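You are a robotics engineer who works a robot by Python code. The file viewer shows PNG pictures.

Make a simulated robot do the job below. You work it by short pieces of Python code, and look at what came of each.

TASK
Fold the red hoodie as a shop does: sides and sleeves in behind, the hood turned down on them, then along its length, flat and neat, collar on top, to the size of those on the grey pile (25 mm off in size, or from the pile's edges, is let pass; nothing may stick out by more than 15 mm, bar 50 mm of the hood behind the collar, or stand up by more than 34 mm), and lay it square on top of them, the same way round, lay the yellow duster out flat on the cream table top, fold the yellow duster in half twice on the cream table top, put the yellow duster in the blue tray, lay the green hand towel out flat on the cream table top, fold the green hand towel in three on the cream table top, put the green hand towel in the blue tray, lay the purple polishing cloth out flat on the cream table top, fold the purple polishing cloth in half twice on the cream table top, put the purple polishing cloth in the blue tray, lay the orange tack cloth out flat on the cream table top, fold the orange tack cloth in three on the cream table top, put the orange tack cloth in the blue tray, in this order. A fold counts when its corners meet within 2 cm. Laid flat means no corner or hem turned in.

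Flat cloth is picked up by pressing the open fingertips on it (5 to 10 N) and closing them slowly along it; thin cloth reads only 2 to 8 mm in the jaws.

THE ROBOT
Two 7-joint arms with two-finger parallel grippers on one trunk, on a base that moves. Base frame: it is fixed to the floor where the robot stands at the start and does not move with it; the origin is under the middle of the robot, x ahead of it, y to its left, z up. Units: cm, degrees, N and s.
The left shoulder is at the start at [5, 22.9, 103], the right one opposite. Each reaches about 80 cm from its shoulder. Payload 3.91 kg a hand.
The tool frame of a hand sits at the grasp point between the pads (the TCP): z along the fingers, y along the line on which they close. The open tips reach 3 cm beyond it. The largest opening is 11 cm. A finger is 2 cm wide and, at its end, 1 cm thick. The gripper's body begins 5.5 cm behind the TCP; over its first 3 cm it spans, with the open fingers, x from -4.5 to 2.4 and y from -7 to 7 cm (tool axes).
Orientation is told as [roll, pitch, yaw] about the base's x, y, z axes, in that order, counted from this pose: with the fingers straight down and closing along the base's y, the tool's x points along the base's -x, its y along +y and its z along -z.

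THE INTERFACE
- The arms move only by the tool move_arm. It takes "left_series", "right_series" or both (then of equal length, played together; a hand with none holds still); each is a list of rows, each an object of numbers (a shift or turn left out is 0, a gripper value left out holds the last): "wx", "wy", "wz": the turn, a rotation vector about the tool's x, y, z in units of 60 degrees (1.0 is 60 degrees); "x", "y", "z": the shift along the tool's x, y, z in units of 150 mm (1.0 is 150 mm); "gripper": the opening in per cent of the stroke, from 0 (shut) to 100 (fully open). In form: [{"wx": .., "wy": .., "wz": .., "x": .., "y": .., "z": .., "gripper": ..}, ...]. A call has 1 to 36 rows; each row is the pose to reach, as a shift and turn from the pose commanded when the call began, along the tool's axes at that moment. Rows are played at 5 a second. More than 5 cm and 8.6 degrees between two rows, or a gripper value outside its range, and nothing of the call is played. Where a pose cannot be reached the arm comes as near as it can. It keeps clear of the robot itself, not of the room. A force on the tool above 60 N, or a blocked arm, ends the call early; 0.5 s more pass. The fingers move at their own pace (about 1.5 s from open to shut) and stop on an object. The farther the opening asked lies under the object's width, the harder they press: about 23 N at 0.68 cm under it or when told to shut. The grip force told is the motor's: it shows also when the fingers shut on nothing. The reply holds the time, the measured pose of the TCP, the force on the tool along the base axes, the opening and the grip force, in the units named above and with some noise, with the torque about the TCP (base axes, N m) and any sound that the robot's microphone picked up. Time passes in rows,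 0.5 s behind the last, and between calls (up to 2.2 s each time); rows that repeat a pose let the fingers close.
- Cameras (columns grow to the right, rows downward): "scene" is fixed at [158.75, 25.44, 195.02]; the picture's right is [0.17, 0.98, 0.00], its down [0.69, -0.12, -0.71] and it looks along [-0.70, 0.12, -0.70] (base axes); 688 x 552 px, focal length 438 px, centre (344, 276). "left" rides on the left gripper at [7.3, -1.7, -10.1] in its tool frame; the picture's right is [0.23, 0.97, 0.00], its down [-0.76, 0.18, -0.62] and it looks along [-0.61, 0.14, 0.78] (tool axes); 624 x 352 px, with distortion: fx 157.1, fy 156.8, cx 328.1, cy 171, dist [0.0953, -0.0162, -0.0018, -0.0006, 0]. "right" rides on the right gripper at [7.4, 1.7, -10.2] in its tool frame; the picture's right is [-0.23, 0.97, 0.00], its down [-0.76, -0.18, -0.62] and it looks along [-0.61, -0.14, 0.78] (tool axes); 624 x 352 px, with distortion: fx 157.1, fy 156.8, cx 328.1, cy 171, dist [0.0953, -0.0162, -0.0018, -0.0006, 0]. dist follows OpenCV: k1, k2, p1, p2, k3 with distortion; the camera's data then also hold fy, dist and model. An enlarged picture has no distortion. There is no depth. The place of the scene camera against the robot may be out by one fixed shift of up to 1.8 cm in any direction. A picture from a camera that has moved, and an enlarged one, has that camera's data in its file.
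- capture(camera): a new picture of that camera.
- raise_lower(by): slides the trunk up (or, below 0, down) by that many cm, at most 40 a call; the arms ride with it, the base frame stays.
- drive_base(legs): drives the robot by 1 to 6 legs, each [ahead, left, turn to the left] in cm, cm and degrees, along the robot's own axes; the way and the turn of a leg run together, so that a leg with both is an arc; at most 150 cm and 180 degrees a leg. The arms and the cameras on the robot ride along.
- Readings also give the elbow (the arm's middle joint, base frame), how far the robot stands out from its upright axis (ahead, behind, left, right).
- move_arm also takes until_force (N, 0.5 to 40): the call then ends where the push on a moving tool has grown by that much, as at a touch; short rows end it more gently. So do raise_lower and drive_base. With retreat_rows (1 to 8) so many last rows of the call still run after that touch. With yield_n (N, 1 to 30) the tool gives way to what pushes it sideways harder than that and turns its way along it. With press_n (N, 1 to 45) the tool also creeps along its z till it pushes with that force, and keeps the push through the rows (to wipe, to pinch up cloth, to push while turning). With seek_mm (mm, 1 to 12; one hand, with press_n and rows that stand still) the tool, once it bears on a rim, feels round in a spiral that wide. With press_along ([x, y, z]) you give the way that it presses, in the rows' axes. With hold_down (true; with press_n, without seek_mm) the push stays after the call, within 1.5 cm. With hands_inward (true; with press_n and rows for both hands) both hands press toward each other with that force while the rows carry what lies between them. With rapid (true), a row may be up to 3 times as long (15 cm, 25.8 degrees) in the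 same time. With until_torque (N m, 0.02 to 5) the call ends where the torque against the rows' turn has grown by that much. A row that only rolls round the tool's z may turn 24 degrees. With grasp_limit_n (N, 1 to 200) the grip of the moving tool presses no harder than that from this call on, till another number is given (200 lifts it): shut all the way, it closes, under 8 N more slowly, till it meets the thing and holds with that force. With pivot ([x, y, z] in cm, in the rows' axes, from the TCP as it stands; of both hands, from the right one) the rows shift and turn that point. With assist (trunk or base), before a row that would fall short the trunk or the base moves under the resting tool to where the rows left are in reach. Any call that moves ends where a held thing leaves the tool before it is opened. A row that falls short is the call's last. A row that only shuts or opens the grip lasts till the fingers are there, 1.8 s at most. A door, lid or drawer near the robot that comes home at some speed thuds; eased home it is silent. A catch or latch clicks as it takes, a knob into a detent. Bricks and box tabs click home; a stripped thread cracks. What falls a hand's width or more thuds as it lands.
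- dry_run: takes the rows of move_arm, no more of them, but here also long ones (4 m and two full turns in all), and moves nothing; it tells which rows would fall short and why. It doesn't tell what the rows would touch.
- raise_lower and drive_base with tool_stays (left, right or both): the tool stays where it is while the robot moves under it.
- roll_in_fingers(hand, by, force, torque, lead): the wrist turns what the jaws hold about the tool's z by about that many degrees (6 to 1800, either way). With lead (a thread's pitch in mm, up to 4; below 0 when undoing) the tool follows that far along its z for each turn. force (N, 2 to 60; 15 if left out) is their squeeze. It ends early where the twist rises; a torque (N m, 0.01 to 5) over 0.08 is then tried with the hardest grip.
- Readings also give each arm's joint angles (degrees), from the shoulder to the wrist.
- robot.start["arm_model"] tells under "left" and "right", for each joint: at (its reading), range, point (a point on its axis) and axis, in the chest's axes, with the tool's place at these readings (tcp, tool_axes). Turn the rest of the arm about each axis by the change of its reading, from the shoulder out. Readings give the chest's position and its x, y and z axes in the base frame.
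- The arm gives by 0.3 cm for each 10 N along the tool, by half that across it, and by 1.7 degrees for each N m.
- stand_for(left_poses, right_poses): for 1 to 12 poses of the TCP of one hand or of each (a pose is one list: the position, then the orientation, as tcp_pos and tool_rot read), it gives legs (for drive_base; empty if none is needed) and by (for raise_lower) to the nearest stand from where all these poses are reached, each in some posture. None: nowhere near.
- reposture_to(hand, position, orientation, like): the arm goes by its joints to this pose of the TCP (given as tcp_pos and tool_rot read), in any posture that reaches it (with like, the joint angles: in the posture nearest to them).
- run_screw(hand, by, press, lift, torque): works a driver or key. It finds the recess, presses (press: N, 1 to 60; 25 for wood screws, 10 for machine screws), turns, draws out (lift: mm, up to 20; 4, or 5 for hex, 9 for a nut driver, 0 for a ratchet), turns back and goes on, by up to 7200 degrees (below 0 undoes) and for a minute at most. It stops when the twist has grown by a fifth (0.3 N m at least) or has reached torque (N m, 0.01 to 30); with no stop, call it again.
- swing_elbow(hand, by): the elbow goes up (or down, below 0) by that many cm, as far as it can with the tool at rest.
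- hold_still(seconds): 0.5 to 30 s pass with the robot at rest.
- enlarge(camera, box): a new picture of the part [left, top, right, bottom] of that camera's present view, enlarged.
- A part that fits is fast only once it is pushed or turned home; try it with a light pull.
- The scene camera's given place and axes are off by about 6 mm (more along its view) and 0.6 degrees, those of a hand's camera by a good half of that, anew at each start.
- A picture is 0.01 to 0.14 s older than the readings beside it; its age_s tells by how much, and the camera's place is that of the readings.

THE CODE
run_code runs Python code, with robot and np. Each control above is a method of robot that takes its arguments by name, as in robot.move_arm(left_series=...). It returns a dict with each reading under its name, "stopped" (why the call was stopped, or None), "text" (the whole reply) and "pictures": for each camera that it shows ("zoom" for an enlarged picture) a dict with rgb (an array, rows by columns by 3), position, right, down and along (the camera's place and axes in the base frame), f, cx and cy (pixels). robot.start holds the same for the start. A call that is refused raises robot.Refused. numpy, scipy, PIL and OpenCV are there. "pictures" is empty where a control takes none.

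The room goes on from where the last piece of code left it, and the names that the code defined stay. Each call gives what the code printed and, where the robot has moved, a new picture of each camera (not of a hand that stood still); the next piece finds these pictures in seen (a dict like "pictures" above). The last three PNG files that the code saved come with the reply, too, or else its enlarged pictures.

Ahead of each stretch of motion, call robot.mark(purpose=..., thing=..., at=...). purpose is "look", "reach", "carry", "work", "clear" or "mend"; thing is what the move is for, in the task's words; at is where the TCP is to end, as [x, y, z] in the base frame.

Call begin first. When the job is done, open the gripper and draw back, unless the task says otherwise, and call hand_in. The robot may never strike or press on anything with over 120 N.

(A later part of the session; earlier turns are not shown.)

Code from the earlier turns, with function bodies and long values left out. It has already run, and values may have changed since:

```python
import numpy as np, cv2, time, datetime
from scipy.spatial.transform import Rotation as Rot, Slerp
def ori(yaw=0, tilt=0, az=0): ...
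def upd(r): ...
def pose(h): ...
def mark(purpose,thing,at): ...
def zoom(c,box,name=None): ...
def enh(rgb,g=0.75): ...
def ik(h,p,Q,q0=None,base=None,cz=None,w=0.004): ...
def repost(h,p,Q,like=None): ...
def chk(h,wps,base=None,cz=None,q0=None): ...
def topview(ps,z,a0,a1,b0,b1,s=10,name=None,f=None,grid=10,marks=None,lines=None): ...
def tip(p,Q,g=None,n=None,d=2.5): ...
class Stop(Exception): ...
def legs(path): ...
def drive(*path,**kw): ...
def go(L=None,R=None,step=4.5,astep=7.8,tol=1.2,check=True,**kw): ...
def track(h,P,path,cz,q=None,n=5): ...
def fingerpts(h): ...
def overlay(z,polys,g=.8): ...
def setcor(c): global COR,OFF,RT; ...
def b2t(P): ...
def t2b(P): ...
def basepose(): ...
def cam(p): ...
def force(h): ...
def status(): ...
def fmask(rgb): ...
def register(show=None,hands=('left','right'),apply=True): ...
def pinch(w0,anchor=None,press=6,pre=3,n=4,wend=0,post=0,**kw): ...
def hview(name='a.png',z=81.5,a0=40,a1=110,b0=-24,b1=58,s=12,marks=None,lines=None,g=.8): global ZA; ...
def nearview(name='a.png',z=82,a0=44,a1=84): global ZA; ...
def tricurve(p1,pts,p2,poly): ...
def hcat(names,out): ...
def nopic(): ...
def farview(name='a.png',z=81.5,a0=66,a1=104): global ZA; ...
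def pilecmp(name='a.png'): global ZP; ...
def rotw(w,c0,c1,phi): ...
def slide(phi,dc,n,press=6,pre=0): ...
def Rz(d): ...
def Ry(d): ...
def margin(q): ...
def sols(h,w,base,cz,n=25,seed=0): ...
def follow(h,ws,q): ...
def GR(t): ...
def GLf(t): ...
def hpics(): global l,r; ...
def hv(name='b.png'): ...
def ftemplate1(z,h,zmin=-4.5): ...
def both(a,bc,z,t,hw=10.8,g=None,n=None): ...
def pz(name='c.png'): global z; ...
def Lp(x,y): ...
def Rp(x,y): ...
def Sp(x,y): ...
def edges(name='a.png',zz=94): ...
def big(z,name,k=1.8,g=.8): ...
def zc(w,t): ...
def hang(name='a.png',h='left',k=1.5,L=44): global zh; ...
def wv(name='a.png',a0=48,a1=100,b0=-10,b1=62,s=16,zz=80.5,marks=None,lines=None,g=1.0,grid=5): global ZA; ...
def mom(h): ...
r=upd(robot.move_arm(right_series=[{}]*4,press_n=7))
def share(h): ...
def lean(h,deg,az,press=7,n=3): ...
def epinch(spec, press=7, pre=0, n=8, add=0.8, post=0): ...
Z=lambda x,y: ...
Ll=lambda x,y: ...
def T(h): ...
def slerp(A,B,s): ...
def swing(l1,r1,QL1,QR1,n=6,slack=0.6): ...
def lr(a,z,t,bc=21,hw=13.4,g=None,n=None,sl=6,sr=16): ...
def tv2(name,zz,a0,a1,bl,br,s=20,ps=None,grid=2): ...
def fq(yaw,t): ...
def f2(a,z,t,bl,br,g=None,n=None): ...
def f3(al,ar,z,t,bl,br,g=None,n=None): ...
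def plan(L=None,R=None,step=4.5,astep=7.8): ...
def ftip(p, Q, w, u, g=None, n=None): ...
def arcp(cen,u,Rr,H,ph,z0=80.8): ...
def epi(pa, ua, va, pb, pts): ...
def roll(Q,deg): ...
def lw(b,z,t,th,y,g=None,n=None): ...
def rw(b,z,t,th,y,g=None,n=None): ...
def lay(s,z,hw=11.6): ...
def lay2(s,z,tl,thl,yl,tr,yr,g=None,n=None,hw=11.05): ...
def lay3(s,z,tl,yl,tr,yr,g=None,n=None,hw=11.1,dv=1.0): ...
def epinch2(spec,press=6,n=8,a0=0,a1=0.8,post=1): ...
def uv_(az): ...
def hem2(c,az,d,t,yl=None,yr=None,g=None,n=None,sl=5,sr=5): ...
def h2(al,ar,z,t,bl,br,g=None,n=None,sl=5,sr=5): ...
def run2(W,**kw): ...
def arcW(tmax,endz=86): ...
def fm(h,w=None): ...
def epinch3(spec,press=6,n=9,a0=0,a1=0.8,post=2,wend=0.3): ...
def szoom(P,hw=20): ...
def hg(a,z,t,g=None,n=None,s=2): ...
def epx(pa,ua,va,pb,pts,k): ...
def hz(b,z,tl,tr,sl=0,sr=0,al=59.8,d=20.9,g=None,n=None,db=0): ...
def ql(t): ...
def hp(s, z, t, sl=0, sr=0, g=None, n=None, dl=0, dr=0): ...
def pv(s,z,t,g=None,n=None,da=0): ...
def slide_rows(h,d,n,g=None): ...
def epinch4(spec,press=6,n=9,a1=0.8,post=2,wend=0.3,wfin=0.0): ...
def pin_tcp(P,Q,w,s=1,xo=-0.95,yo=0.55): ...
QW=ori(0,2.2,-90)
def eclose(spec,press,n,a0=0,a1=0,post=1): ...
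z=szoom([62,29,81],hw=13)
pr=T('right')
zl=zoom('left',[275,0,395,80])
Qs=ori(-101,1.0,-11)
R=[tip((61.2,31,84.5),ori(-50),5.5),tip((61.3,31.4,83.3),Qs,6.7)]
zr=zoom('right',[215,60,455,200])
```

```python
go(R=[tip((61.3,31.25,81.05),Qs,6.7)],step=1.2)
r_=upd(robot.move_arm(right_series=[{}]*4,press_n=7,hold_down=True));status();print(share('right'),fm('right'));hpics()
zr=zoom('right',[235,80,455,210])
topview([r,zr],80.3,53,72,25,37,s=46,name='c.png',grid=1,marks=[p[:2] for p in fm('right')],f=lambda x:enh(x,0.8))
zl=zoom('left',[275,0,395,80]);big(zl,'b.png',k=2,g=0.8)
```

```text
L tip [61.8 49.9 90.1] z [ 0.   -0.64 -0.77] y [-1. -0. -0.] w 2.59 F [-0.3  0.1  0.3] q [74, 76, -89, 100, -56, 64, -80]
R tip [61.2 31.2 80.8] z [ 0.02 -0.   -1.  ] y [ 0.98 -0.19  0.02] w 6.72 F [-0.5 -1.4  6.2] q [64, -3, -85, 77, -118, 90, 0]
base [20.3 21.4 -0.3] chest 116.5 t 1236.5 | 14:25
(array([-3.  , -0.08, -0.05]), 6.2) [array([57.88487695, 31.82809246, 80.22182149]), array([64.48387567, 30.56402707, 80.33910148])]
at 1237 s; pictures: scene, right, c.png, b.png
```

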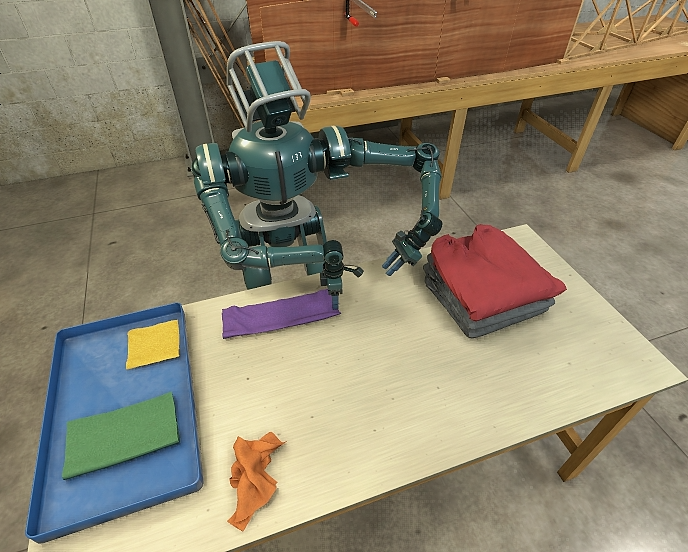

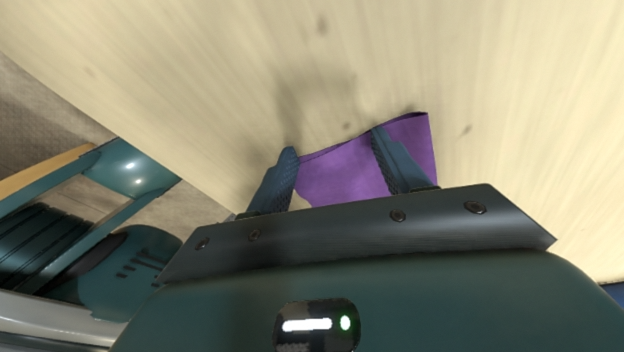

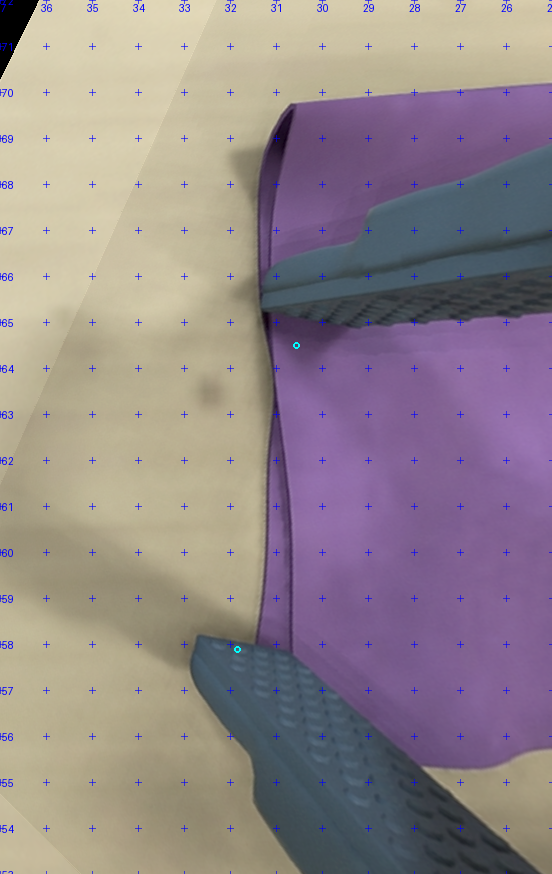

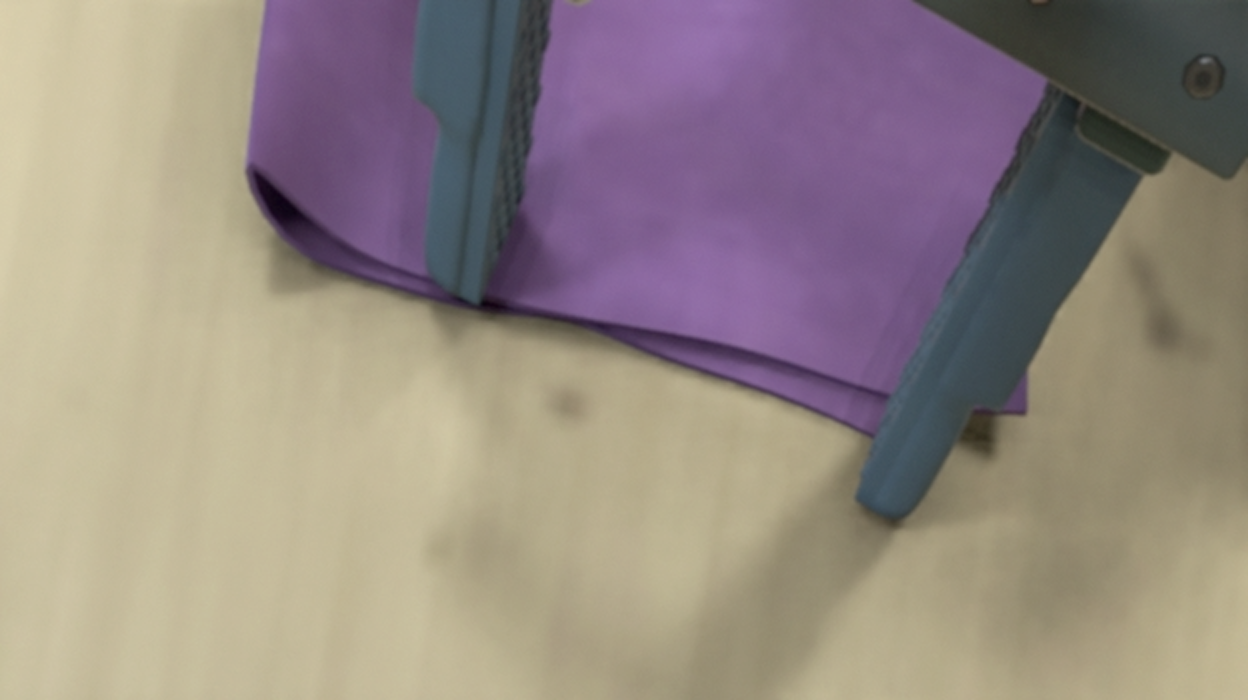

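```python
p,Q=pose('right');u=np.array([0.98,-0.19,0]);rows=[]
ax=np.array([u[1],-u[0],0])
def row(d,rv,g): 
    d=Q.T@np.array(d,float)/15;w_=Q.T@np.array(rv,float)/60
    return dict(x=float(d[0]),y=float(d[1]),z=float(d[2]),wx=float(w_[0]),wy=float(w_[1]),wz=float(w_[2]),gripper=float(g/11*100))
for k in range(3): rows.append(row([0,0.15,0],-ax*0.55,6.72))
for s in list(np.linspace(0,1,7)[1:])+[1]:
    rows.append(row(u*1.05*s+[0,0.15+0.2*s,0],-ax*(0.55+0.1*s)+[0,0,3*s],6.72+2.1*s))
r_=upd(robot.move_arm(right_series=rows,press_n=7));status();print(share('right'),fm('right'));hpics()
zr=zoom('right',[235,80,455,210])
topview([r,zr],80.3,53,73,25,37,s=44,name='c.png',grid=1,marks=[p[:2] for p in fm('right')],f=lambda x:enh(x,0.8))
zl=zoom('left',[275,0,395,80]);big(zl,'b.png',k=2,g=0.8)
```

```text
L tip [61.8 49.9 90.1] z [ 0.   -0.64 -0.77] y [-1. -0. -0.] w 2.59 F [-0.2 -0.5 -0.7] q [74, 76, -89, 100, -56, 64, -80]
R tip [62.2 31.3 80.7] z [ 0.01 -0.01 -1.  ] y [ 0.99 -0.14  0.01] w 8.73 F [-2.   0.2  6.1] q [65, -4, -85, 74, -117, 90, -5]
base [20.3 21.4 -0.3] chest 116.5 t 1238.8 | 14:25
(array([ 0.84, -0.91,  0.02]), 6.1) [array([57.85836643, 31.93308416, 80.14693853]), array([66.50406112, 30.72747703, 80.25359149])]
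at 1239 s; pictures: scene, right, c.png, b.png
```

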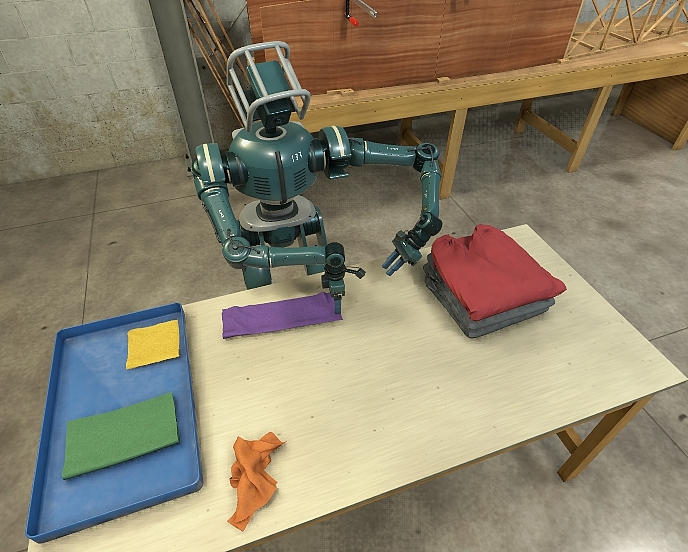

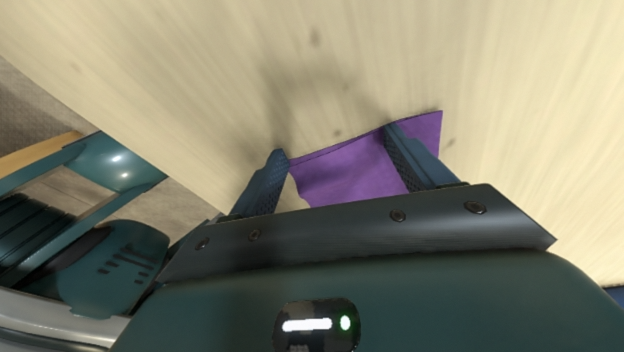

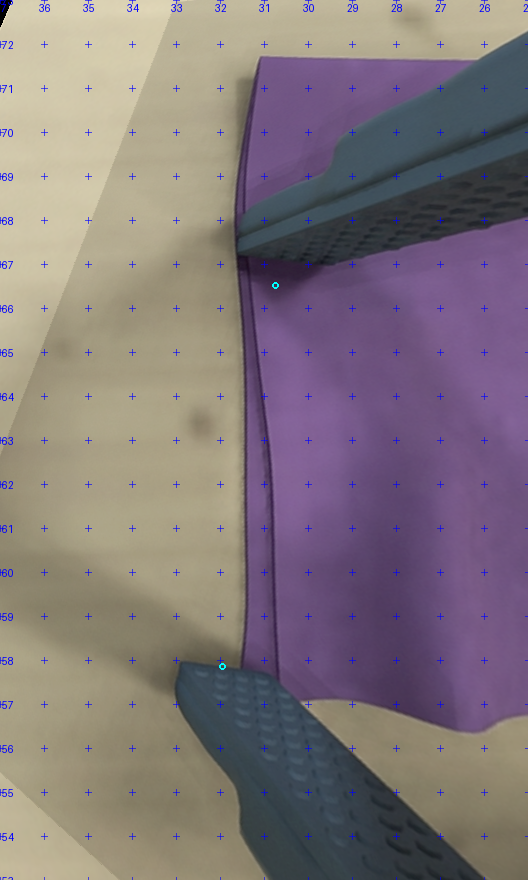

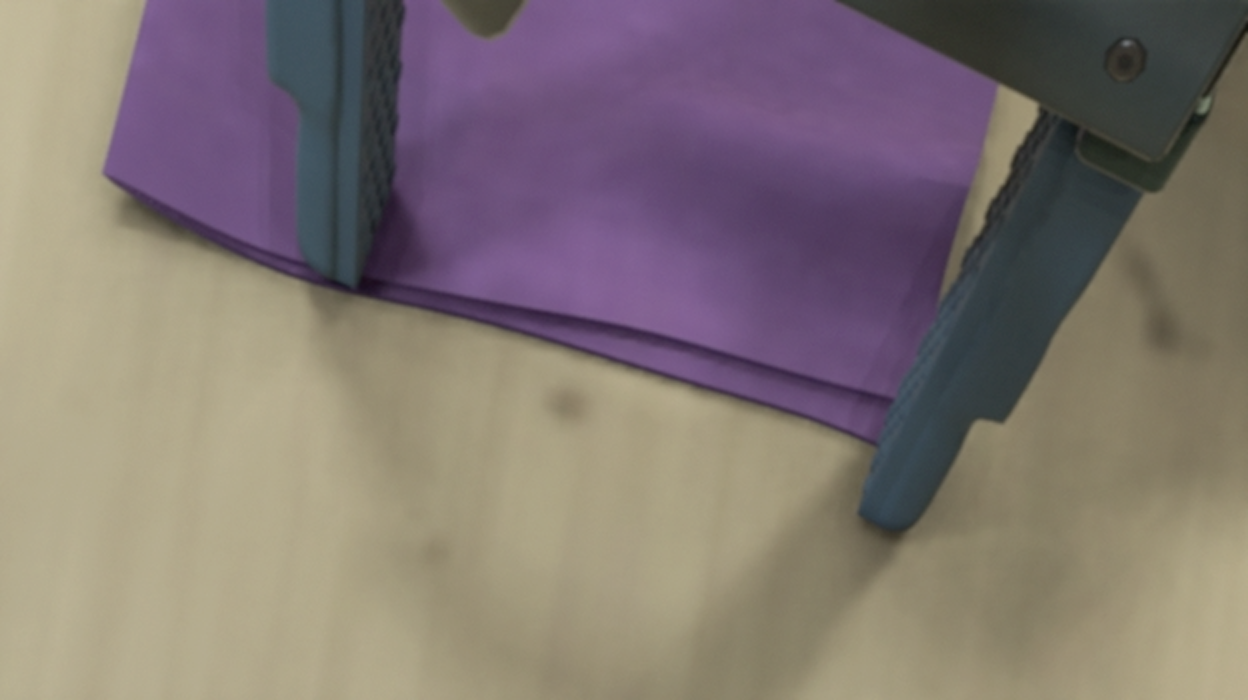

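```python
pr=T('right');Q0=pose('right')[1]
mark('reach','purple polishing cloth',[62.5,29.8,84])
go(R=[tip(pr+[0,0,1.2],Q0,8.7,2),tip((62.3,30.8,83.8),ori(-60),6.5),tip((62.5,30,83.5),QW,4.3)]);status();hpics()
zr=zoom('right',[235,50,435,180])
topview([r,zr],80.3,53,73,20,36,s=42,name='c.png',grid=1,marks=[p[:2] for p in fm('right')],f=lambda x:enh(x,0.8))
zl=zoom('left',[275,0,395,80]);big(zl,'b.png',k=2,g=0.8)
_=wv('a.png',46,80,-14,42,s=22,zz=80.4,g=0.7,grid=5)
```

```text
L tip [61.8 49.9 90.1] z [ 0.   -0.64 -0.77] y [-1. -0. -0.] w 2.59 F [0.5 0.2 0. ] q [74, 76, -89, 100, -56, 64, -80]
R tip [62.6 29.9 83.2] z [ 0.   -0.03 -1.  ] y [ 0.    1.   -0.03] w 4.26 F [ 0.8 -0.2  1.2] q [74, -2, -92, 76, -106, 87, -100]
base [20.3 21.4 -0.3] chest 116.3 t 1242.3 | 14:26
at 1242 s; pictures: scene, right, c.png, b.png, a.png
```

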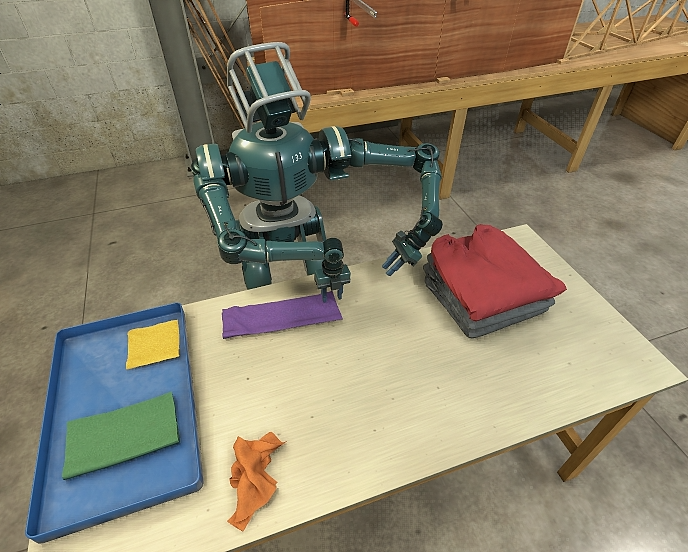

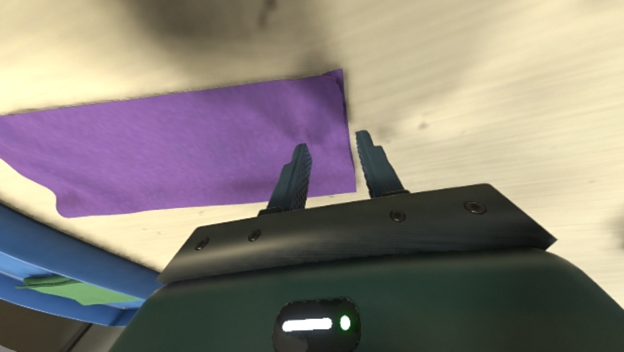

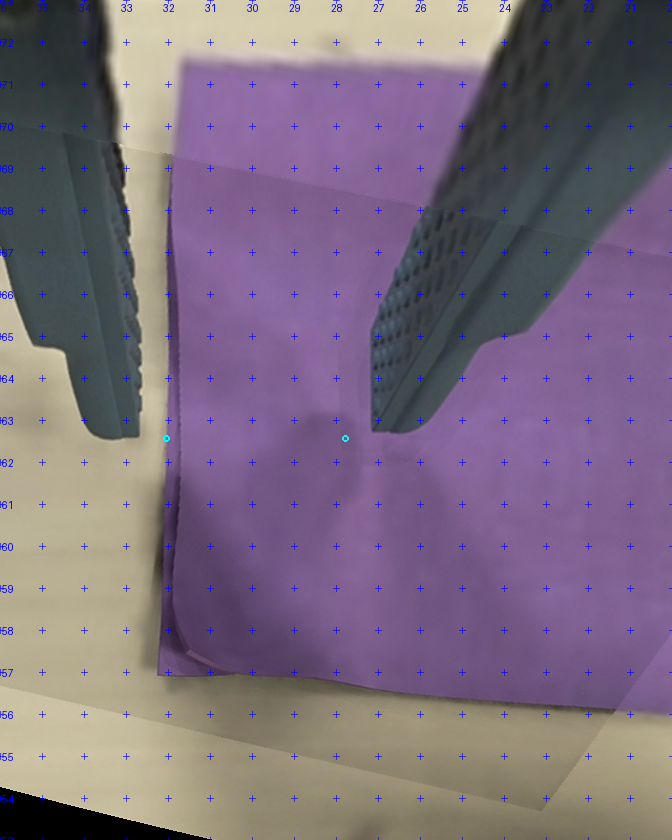

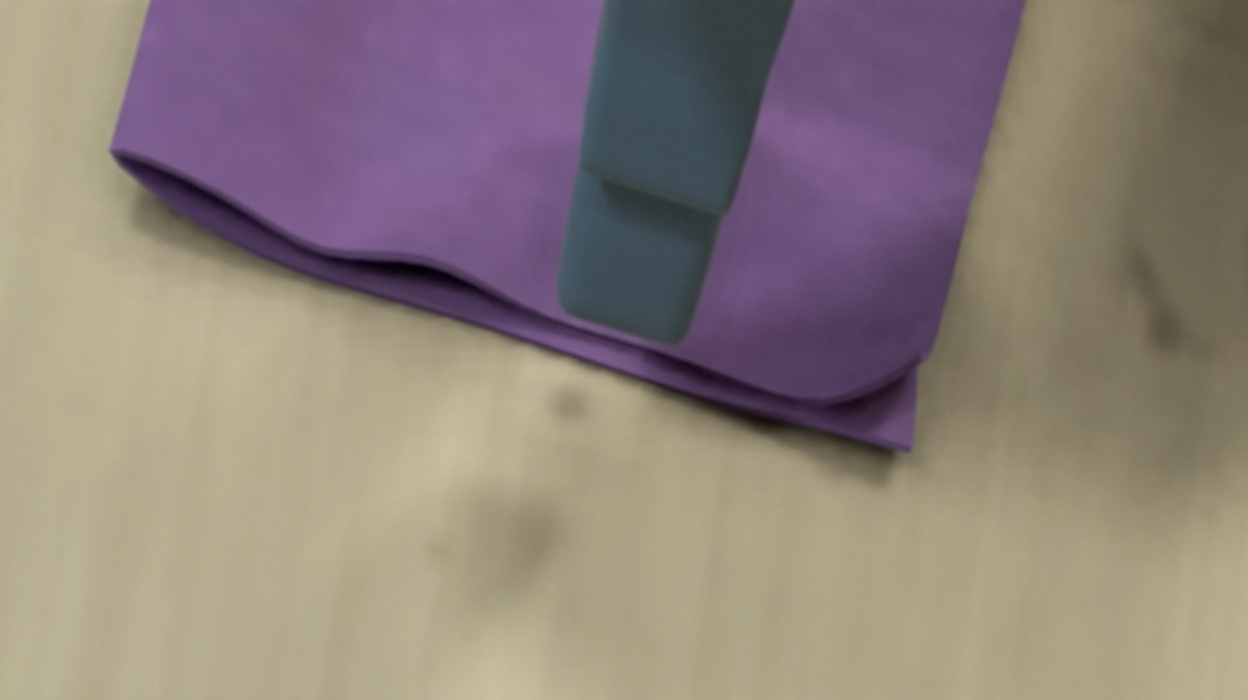

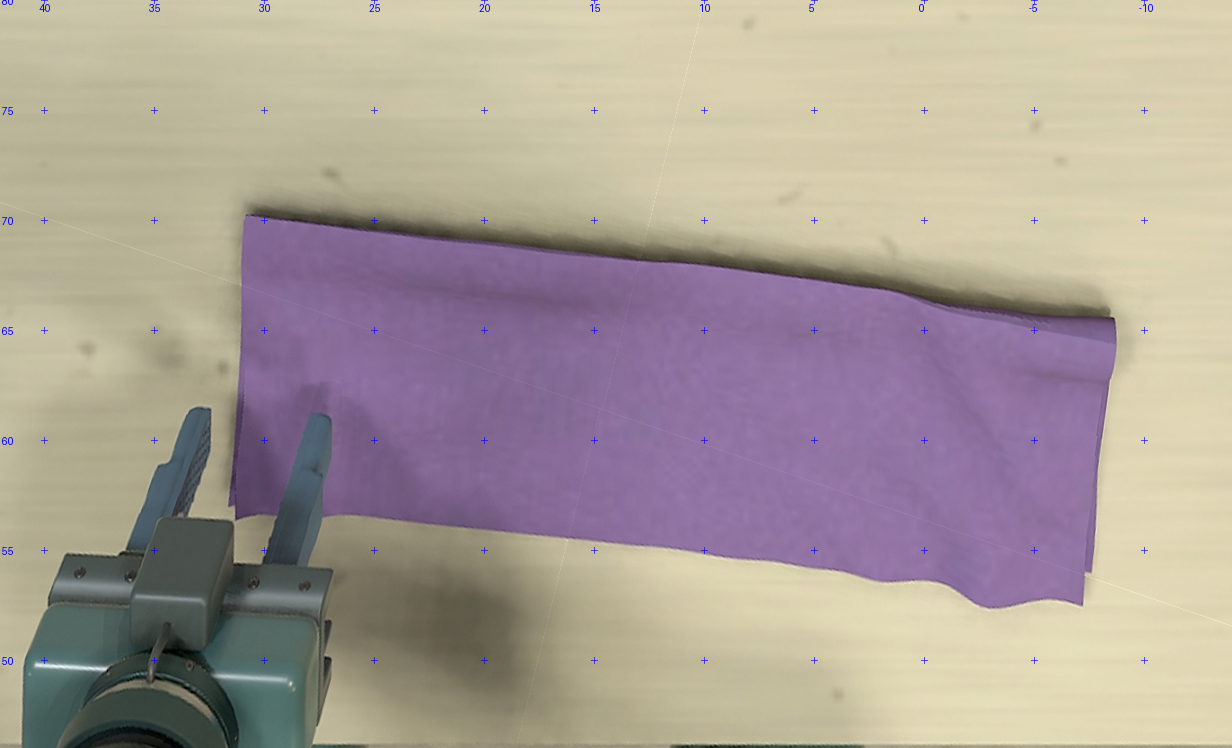

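```python
mark('work','purple polishing cloth',[59.6,-7.6,84])
Qs=ori(-84,0.5,6)
go(R=[tip((62,22,87),ori(-15),4.8),tip((60,2,87),ori(-70),6.0),tip((59.6,-7.6,83.0),Qs,6.2)]);status();hpics()
zr=zoom('right',[235,70,455,200])
topview([r,zr],80.3,51,71,-13,0,s=46,name='c.png',grid=1,marks=[p[:2] for p in fm('right')],f=lambda x:enh(x,0.8));print(fm('right'))
z=szoom([60,-7,80.5],hw=14);big(z,'b.png',k=1.5,g=0.7)
```

```text
L tip [61.8 49.9 90.1] z [ 0.   -0.64 -0.77] y [-1. -0. -0.] w 2.59 F [-0.2  0.1  0.1] q [74, 76, -89, 100, -56, 64, -80]
R tip [59.6 -7.4 83.2] z [ 0.01  0.   -1.  ] y [0.99 0.11 0.01] w 6.27 F [-0.1  0.  -0.1] q [63, 65, -81, 114, -107, 80, -46]
base [20.3 21.4 -0.3] chest 116.44 t 1245.4 | 14:26
[array([56.52712716, -7.76228528, 82.62276115]), array([62.76072292, -7.08983445, 82.67747645])]
at 1245 s; pictures: scene, right, c.png, b.png
```

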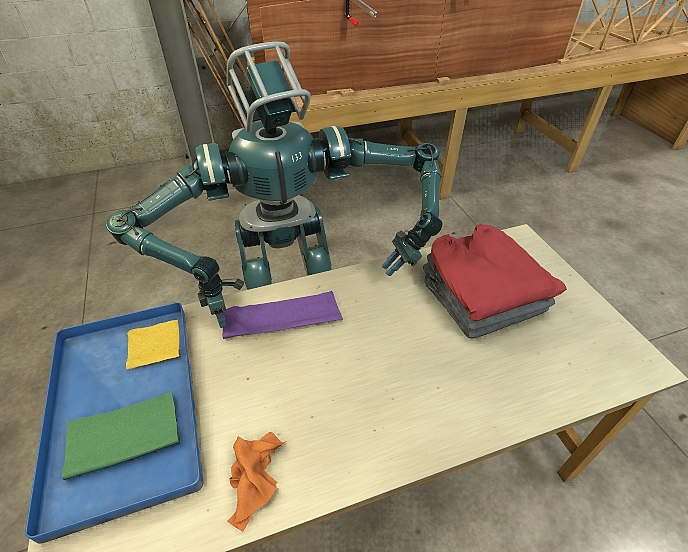

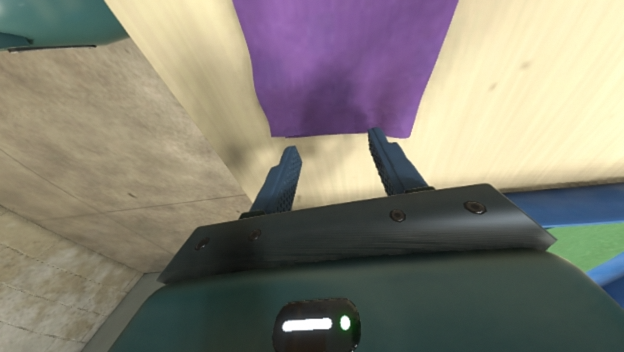

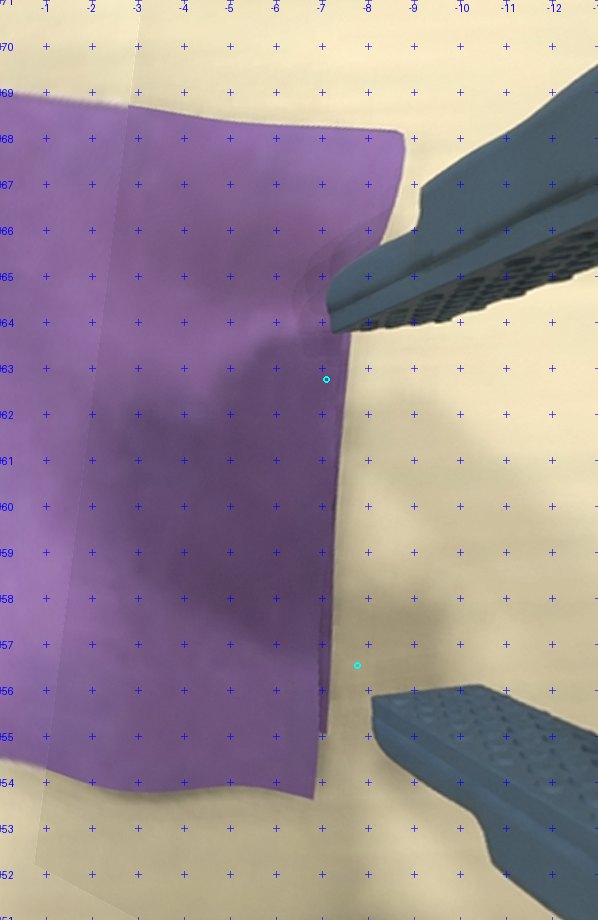

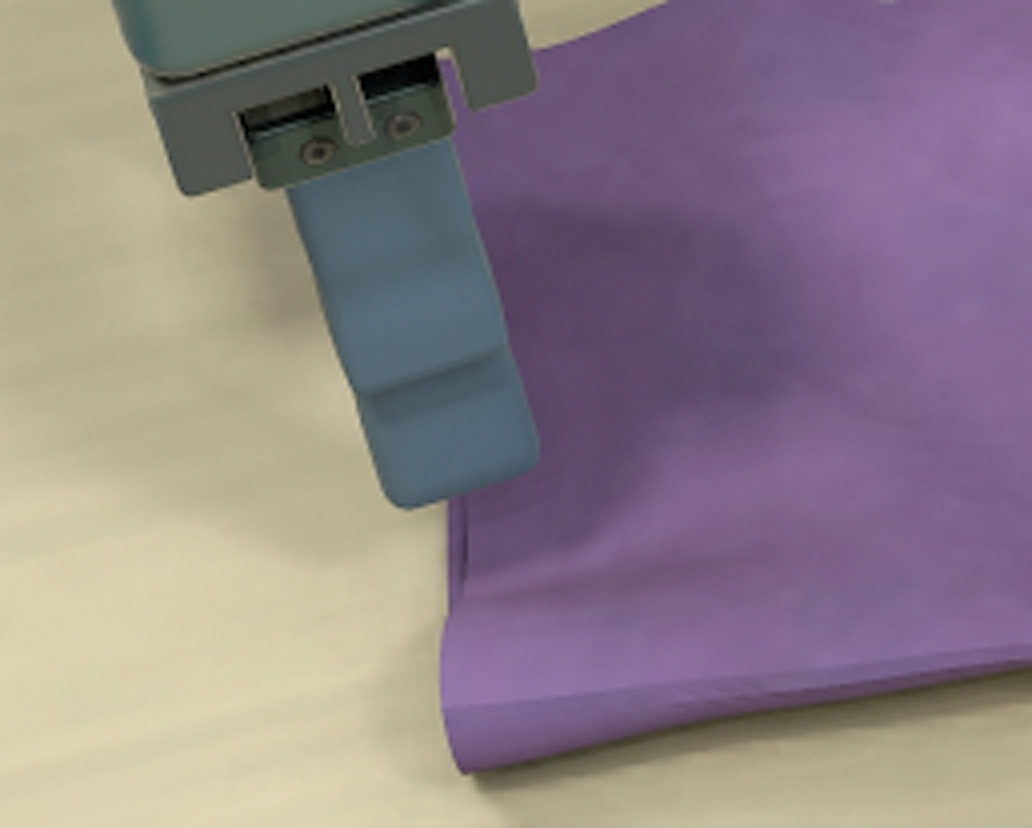

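```python
Qs=ori(-84,0.6,6)
go(R=[tip((59.5,-7.4,81.9),Qs,6.27),tip((59.5,-7.4,81.05),Qs,6.27)],step=1.0)
r_=upd(robot.move_arm(right_series=[{}]*4,press_n=7,hold_down=True));print(share('right'),fm('right'));hpics()
zr=zoom('right',[235,80,455,210])
topview([r,zr],80.3,51,71,-12,-1,s=44,name='c.png',grid=1,marks=[p[:2] for p in fm('right')],f=lambda x:enh(x,0.8));status()
```

```text
(array([-1.52,  1.12, -0.01]), 6.9) [array([56.51986869, -7.88163422, 80.13825667]), array([62.73247599, -7.20038046, 80.18188955])]
L tip [61.8 49.9 90.1] z [ 0.   -0.64 -0.77] y [-1. -0. -0.] w 2.59 F [-0.6 -0.5  0. ] q [74, 76, -89, 100, -56, 64, -80]
R tip [59.6 -7.5 80.7] z [ 0.01  0.   -1.  ] y [0.99 0.11 0.01] w 6.25 F [-0.8 -1.7  6.9] q [61, 64, -82, 112, -109, 78, -46]
base [20.3 21.4 -0.3] chest 116.44 t 1247.4 | 14:27
at 1247 s; pictures: scene, right, c.png
```

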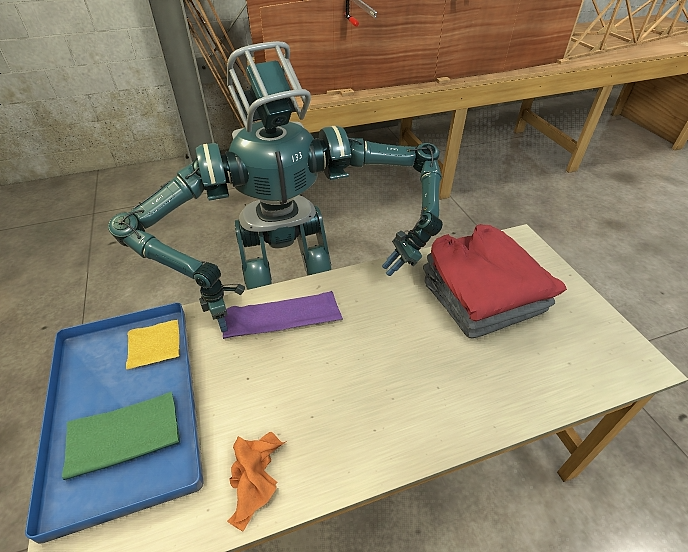

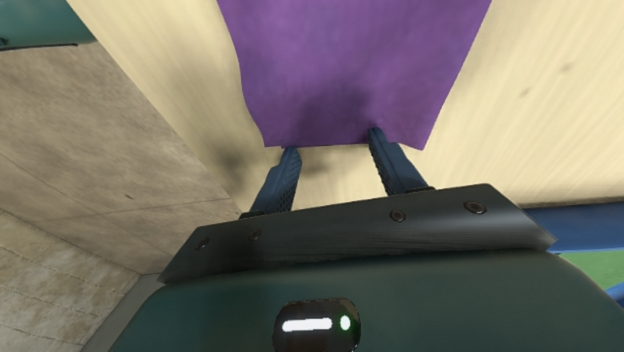

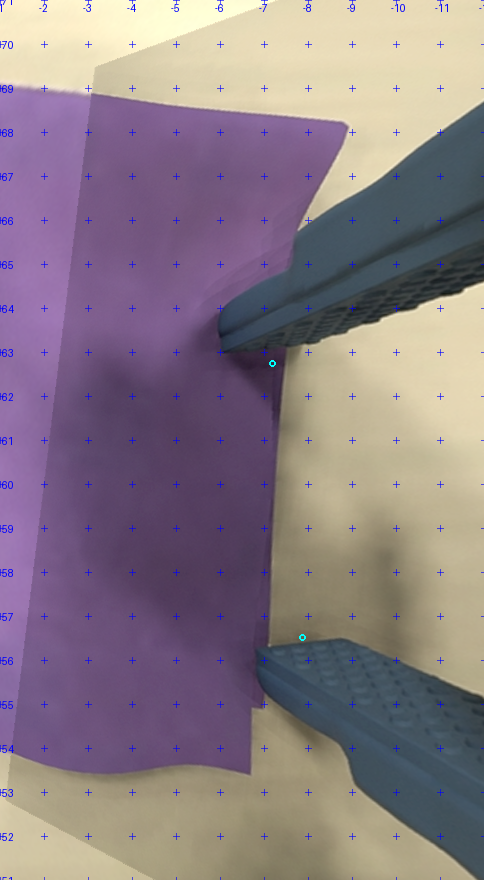

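```python
p,Q=pose('right');u=np.array([0.994,0.105,0]);rows=[];ax=np.array([u[1],-u[0],0])
for k in range(3): rows.append(row([0,0,0],[0,0,0],6.25))
for s in list(np.linspace(0,1,7)[1:])+[1]:
    rows.append(row(u*0.85*s+[0,-0.15*s,0],[0,0,-2.3*s],6.25+1.7*s))
r_=upd(robot.move_arm(right_series=rows,press_n=7));print(share('right'),fm('right'));hpics()
zr=zoom('right',[235,80,455,210])
topview([r,zr],80.3,51,72,-12,-1,s=42,name='c.png',grid=1,marks=[p[:2] for p in fm('right')],f=lambda x:enh(x,0.8))
pr=T('right');Q0=pose('right')[1]
mark('reach','purple polishing cloth',[62.5,29.8,84])
go(R=[tip(pr+[0,0,1.2],Q0,7.9,2),tip((60.5,-4,86),ori(-82),7)]);status();hpics()
zr=zoom('right',[235,70,455,200])
topview([r,zr],80.3,51,72,-12,-1,s=42,name='b.png',grid=1,f=lambda x:enh(x,0.8))
_=wv('a.png',46,80,-14,42,s=22,zz=80.4,g=0.7,grid=5)
```

```text
(array([-0.49,  1.25, -0.  ]), 7.0) [array([56.38886338, -7.79627548, 80.2022574 ]), array([64.3386965 , -7.23239827, 80.25789796])]
L tip [61.8 49.9 90.1] z [ 0.   -0.64 -0.77] y [-1. -0. -0.] w 2.59 F [ 0.7 -0.4 -0.9] q [74, 76, -89, 100, -56, 64, -80]
R tip [60.4 -3.9 85.7] z [ 0.   -0.01 -1.  ] y [0.99 0.13 0.  ] w 6.96 F [ 0.  -0.7 -1. ] q [66, 60, -79, 115, -105, 86, -43]
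base [20.3 21.4 -0.3] chest 116.44 t 1250.8 | 14:27
at 1251 s; pictures: scene, right, c.png, b.png, a.png
```

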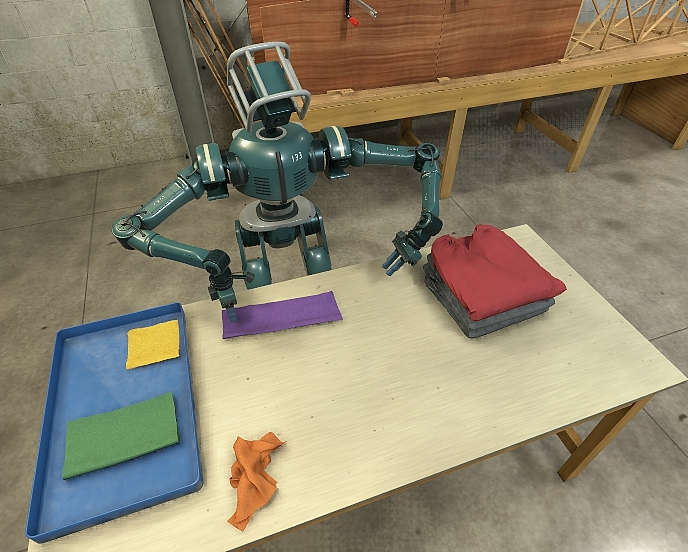

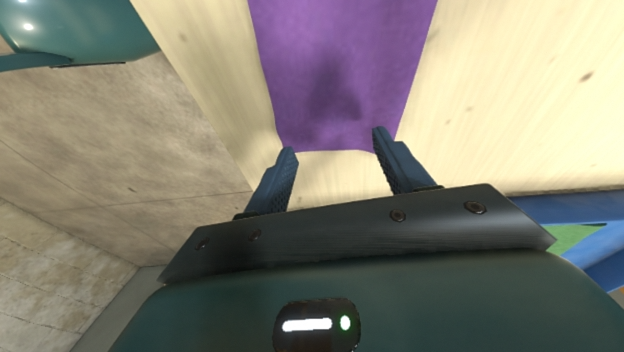

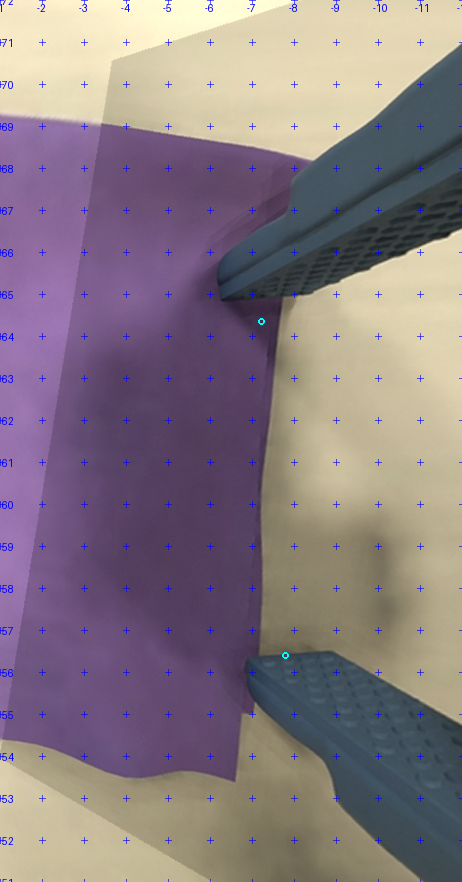

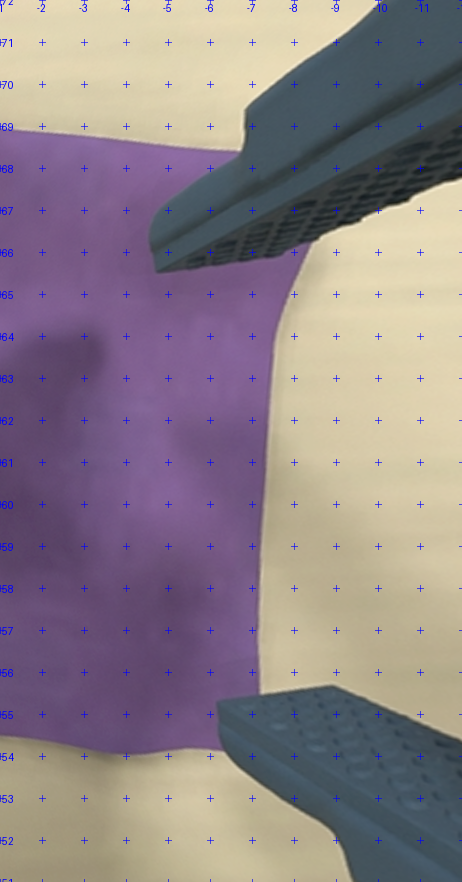

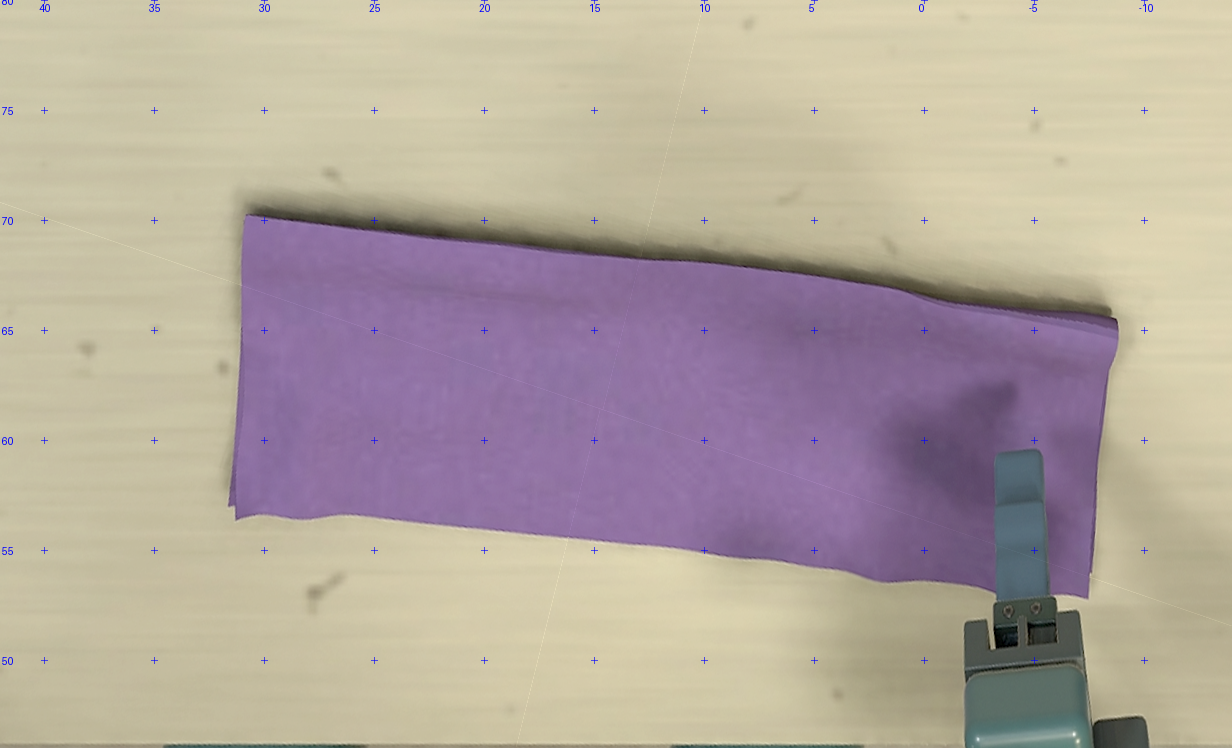

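```python
def eclose(spec,press,n,a0=0,a1=0,post=1,pre=5,hold=False,pw=1.4):
    a={}
    for h,(w0,w1,u) in spec.items():
        p,Q=pose(h);u=np.asarray(u,float);u=u/np.linalg.norm(u);ax=np.array([u[1],-u[0],0]);rows=[]
        for k,x in enumerate([w0]*pre+list(np.linspace(w0,w1,n+1)[1:])+[w1]*post):
            s=(w0-x)/(w0-w1);an=a0+(a1-a0)*s**pw
            Rr=Rot.from_rotvec(ax*np.radians(an)).as_matrix()
            comp=3*Q[:,2]-Rr@(3*Q[:,2]);comp[2]=0
            d=Q.T@(u*(w0-max(x,0.3))/2+comp)/15;wv_=Q.T@ax*an/60
            rw=dict(x=float(d[0]),y=float(d[1]),z=float(d[2]),wx=float(wv_[0]),wy=float(wv_[1]),wz=float(wv_[2]))
            if k>=pre: rw['gripper']=float(x/11*100)
            rows.append(rw)
        a[h+'_series']=rows
    return upd(robot.move_arm(**a,press_n=press,**(dict(hold_down=True) if hold else {})))
QW=ori(-1,1.9,-91)
go(R=[tip((62,14,88),ori(-35),5.2),tip((63,29,85),QW,4.1),tip((63,30.3,82.3),QW,4.1)])
go(R=[tip((63,30.3,81.0),QW,4.1)],step=0.8);print(fm('right'))
mark('work','purple polishing cloth',[63,28.4,83])
r_=eclose({'right':(4.1,1.4,[0,-1,0])},12,9,a0=0,a1=2.2,pre=6,post=2,hold=True);status();print(share('right'),fm('right'));hpics()
zr=zoom('right',[255,70,415,200]);big(zr,'a.png',k=2,g=0.8)
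zl=zoom('left',[275,0,395,80]);big(zl,'b.png',k=2,g=0.8)
z=szoom([63,29,81],hw=15);big(z,'c.png',k=1.5,g=0.7)
```

```text
[array([62.94370071, 28.1559054 , 80.71771545]), array([63.01007029, 32.2037823 , 80.60463299])]
L tip [62.  49.9 90.2] z [ 0.   -0.64 -0.77] y [-1. -0. -0.] w 2.59 F [-0.3  0.5 -0.1] q [74, 76, -89, 100, -56, 64, -80]
R tip [62.8 29.  80.7] z [-0.   -0.07 -1.  ] y [ 0.01  1.   -0.07] w 1.3 F [-1.9  1.7 12.3] q [71, -2, -93, 74, -108, 86, -102]
base [20.3 21.4 -0.3] chest 116.38 t 1258.1 | 14:28
(array([ 0.31, -0.77,  0.05]), 12.4) [array([62.78798189, 28.26931264, 80.22967812]), array([62.80689636, 29.56631665, 80.14352218])]
at 1258 s; pictures: scene, right, a.png, b.png, c.png
```

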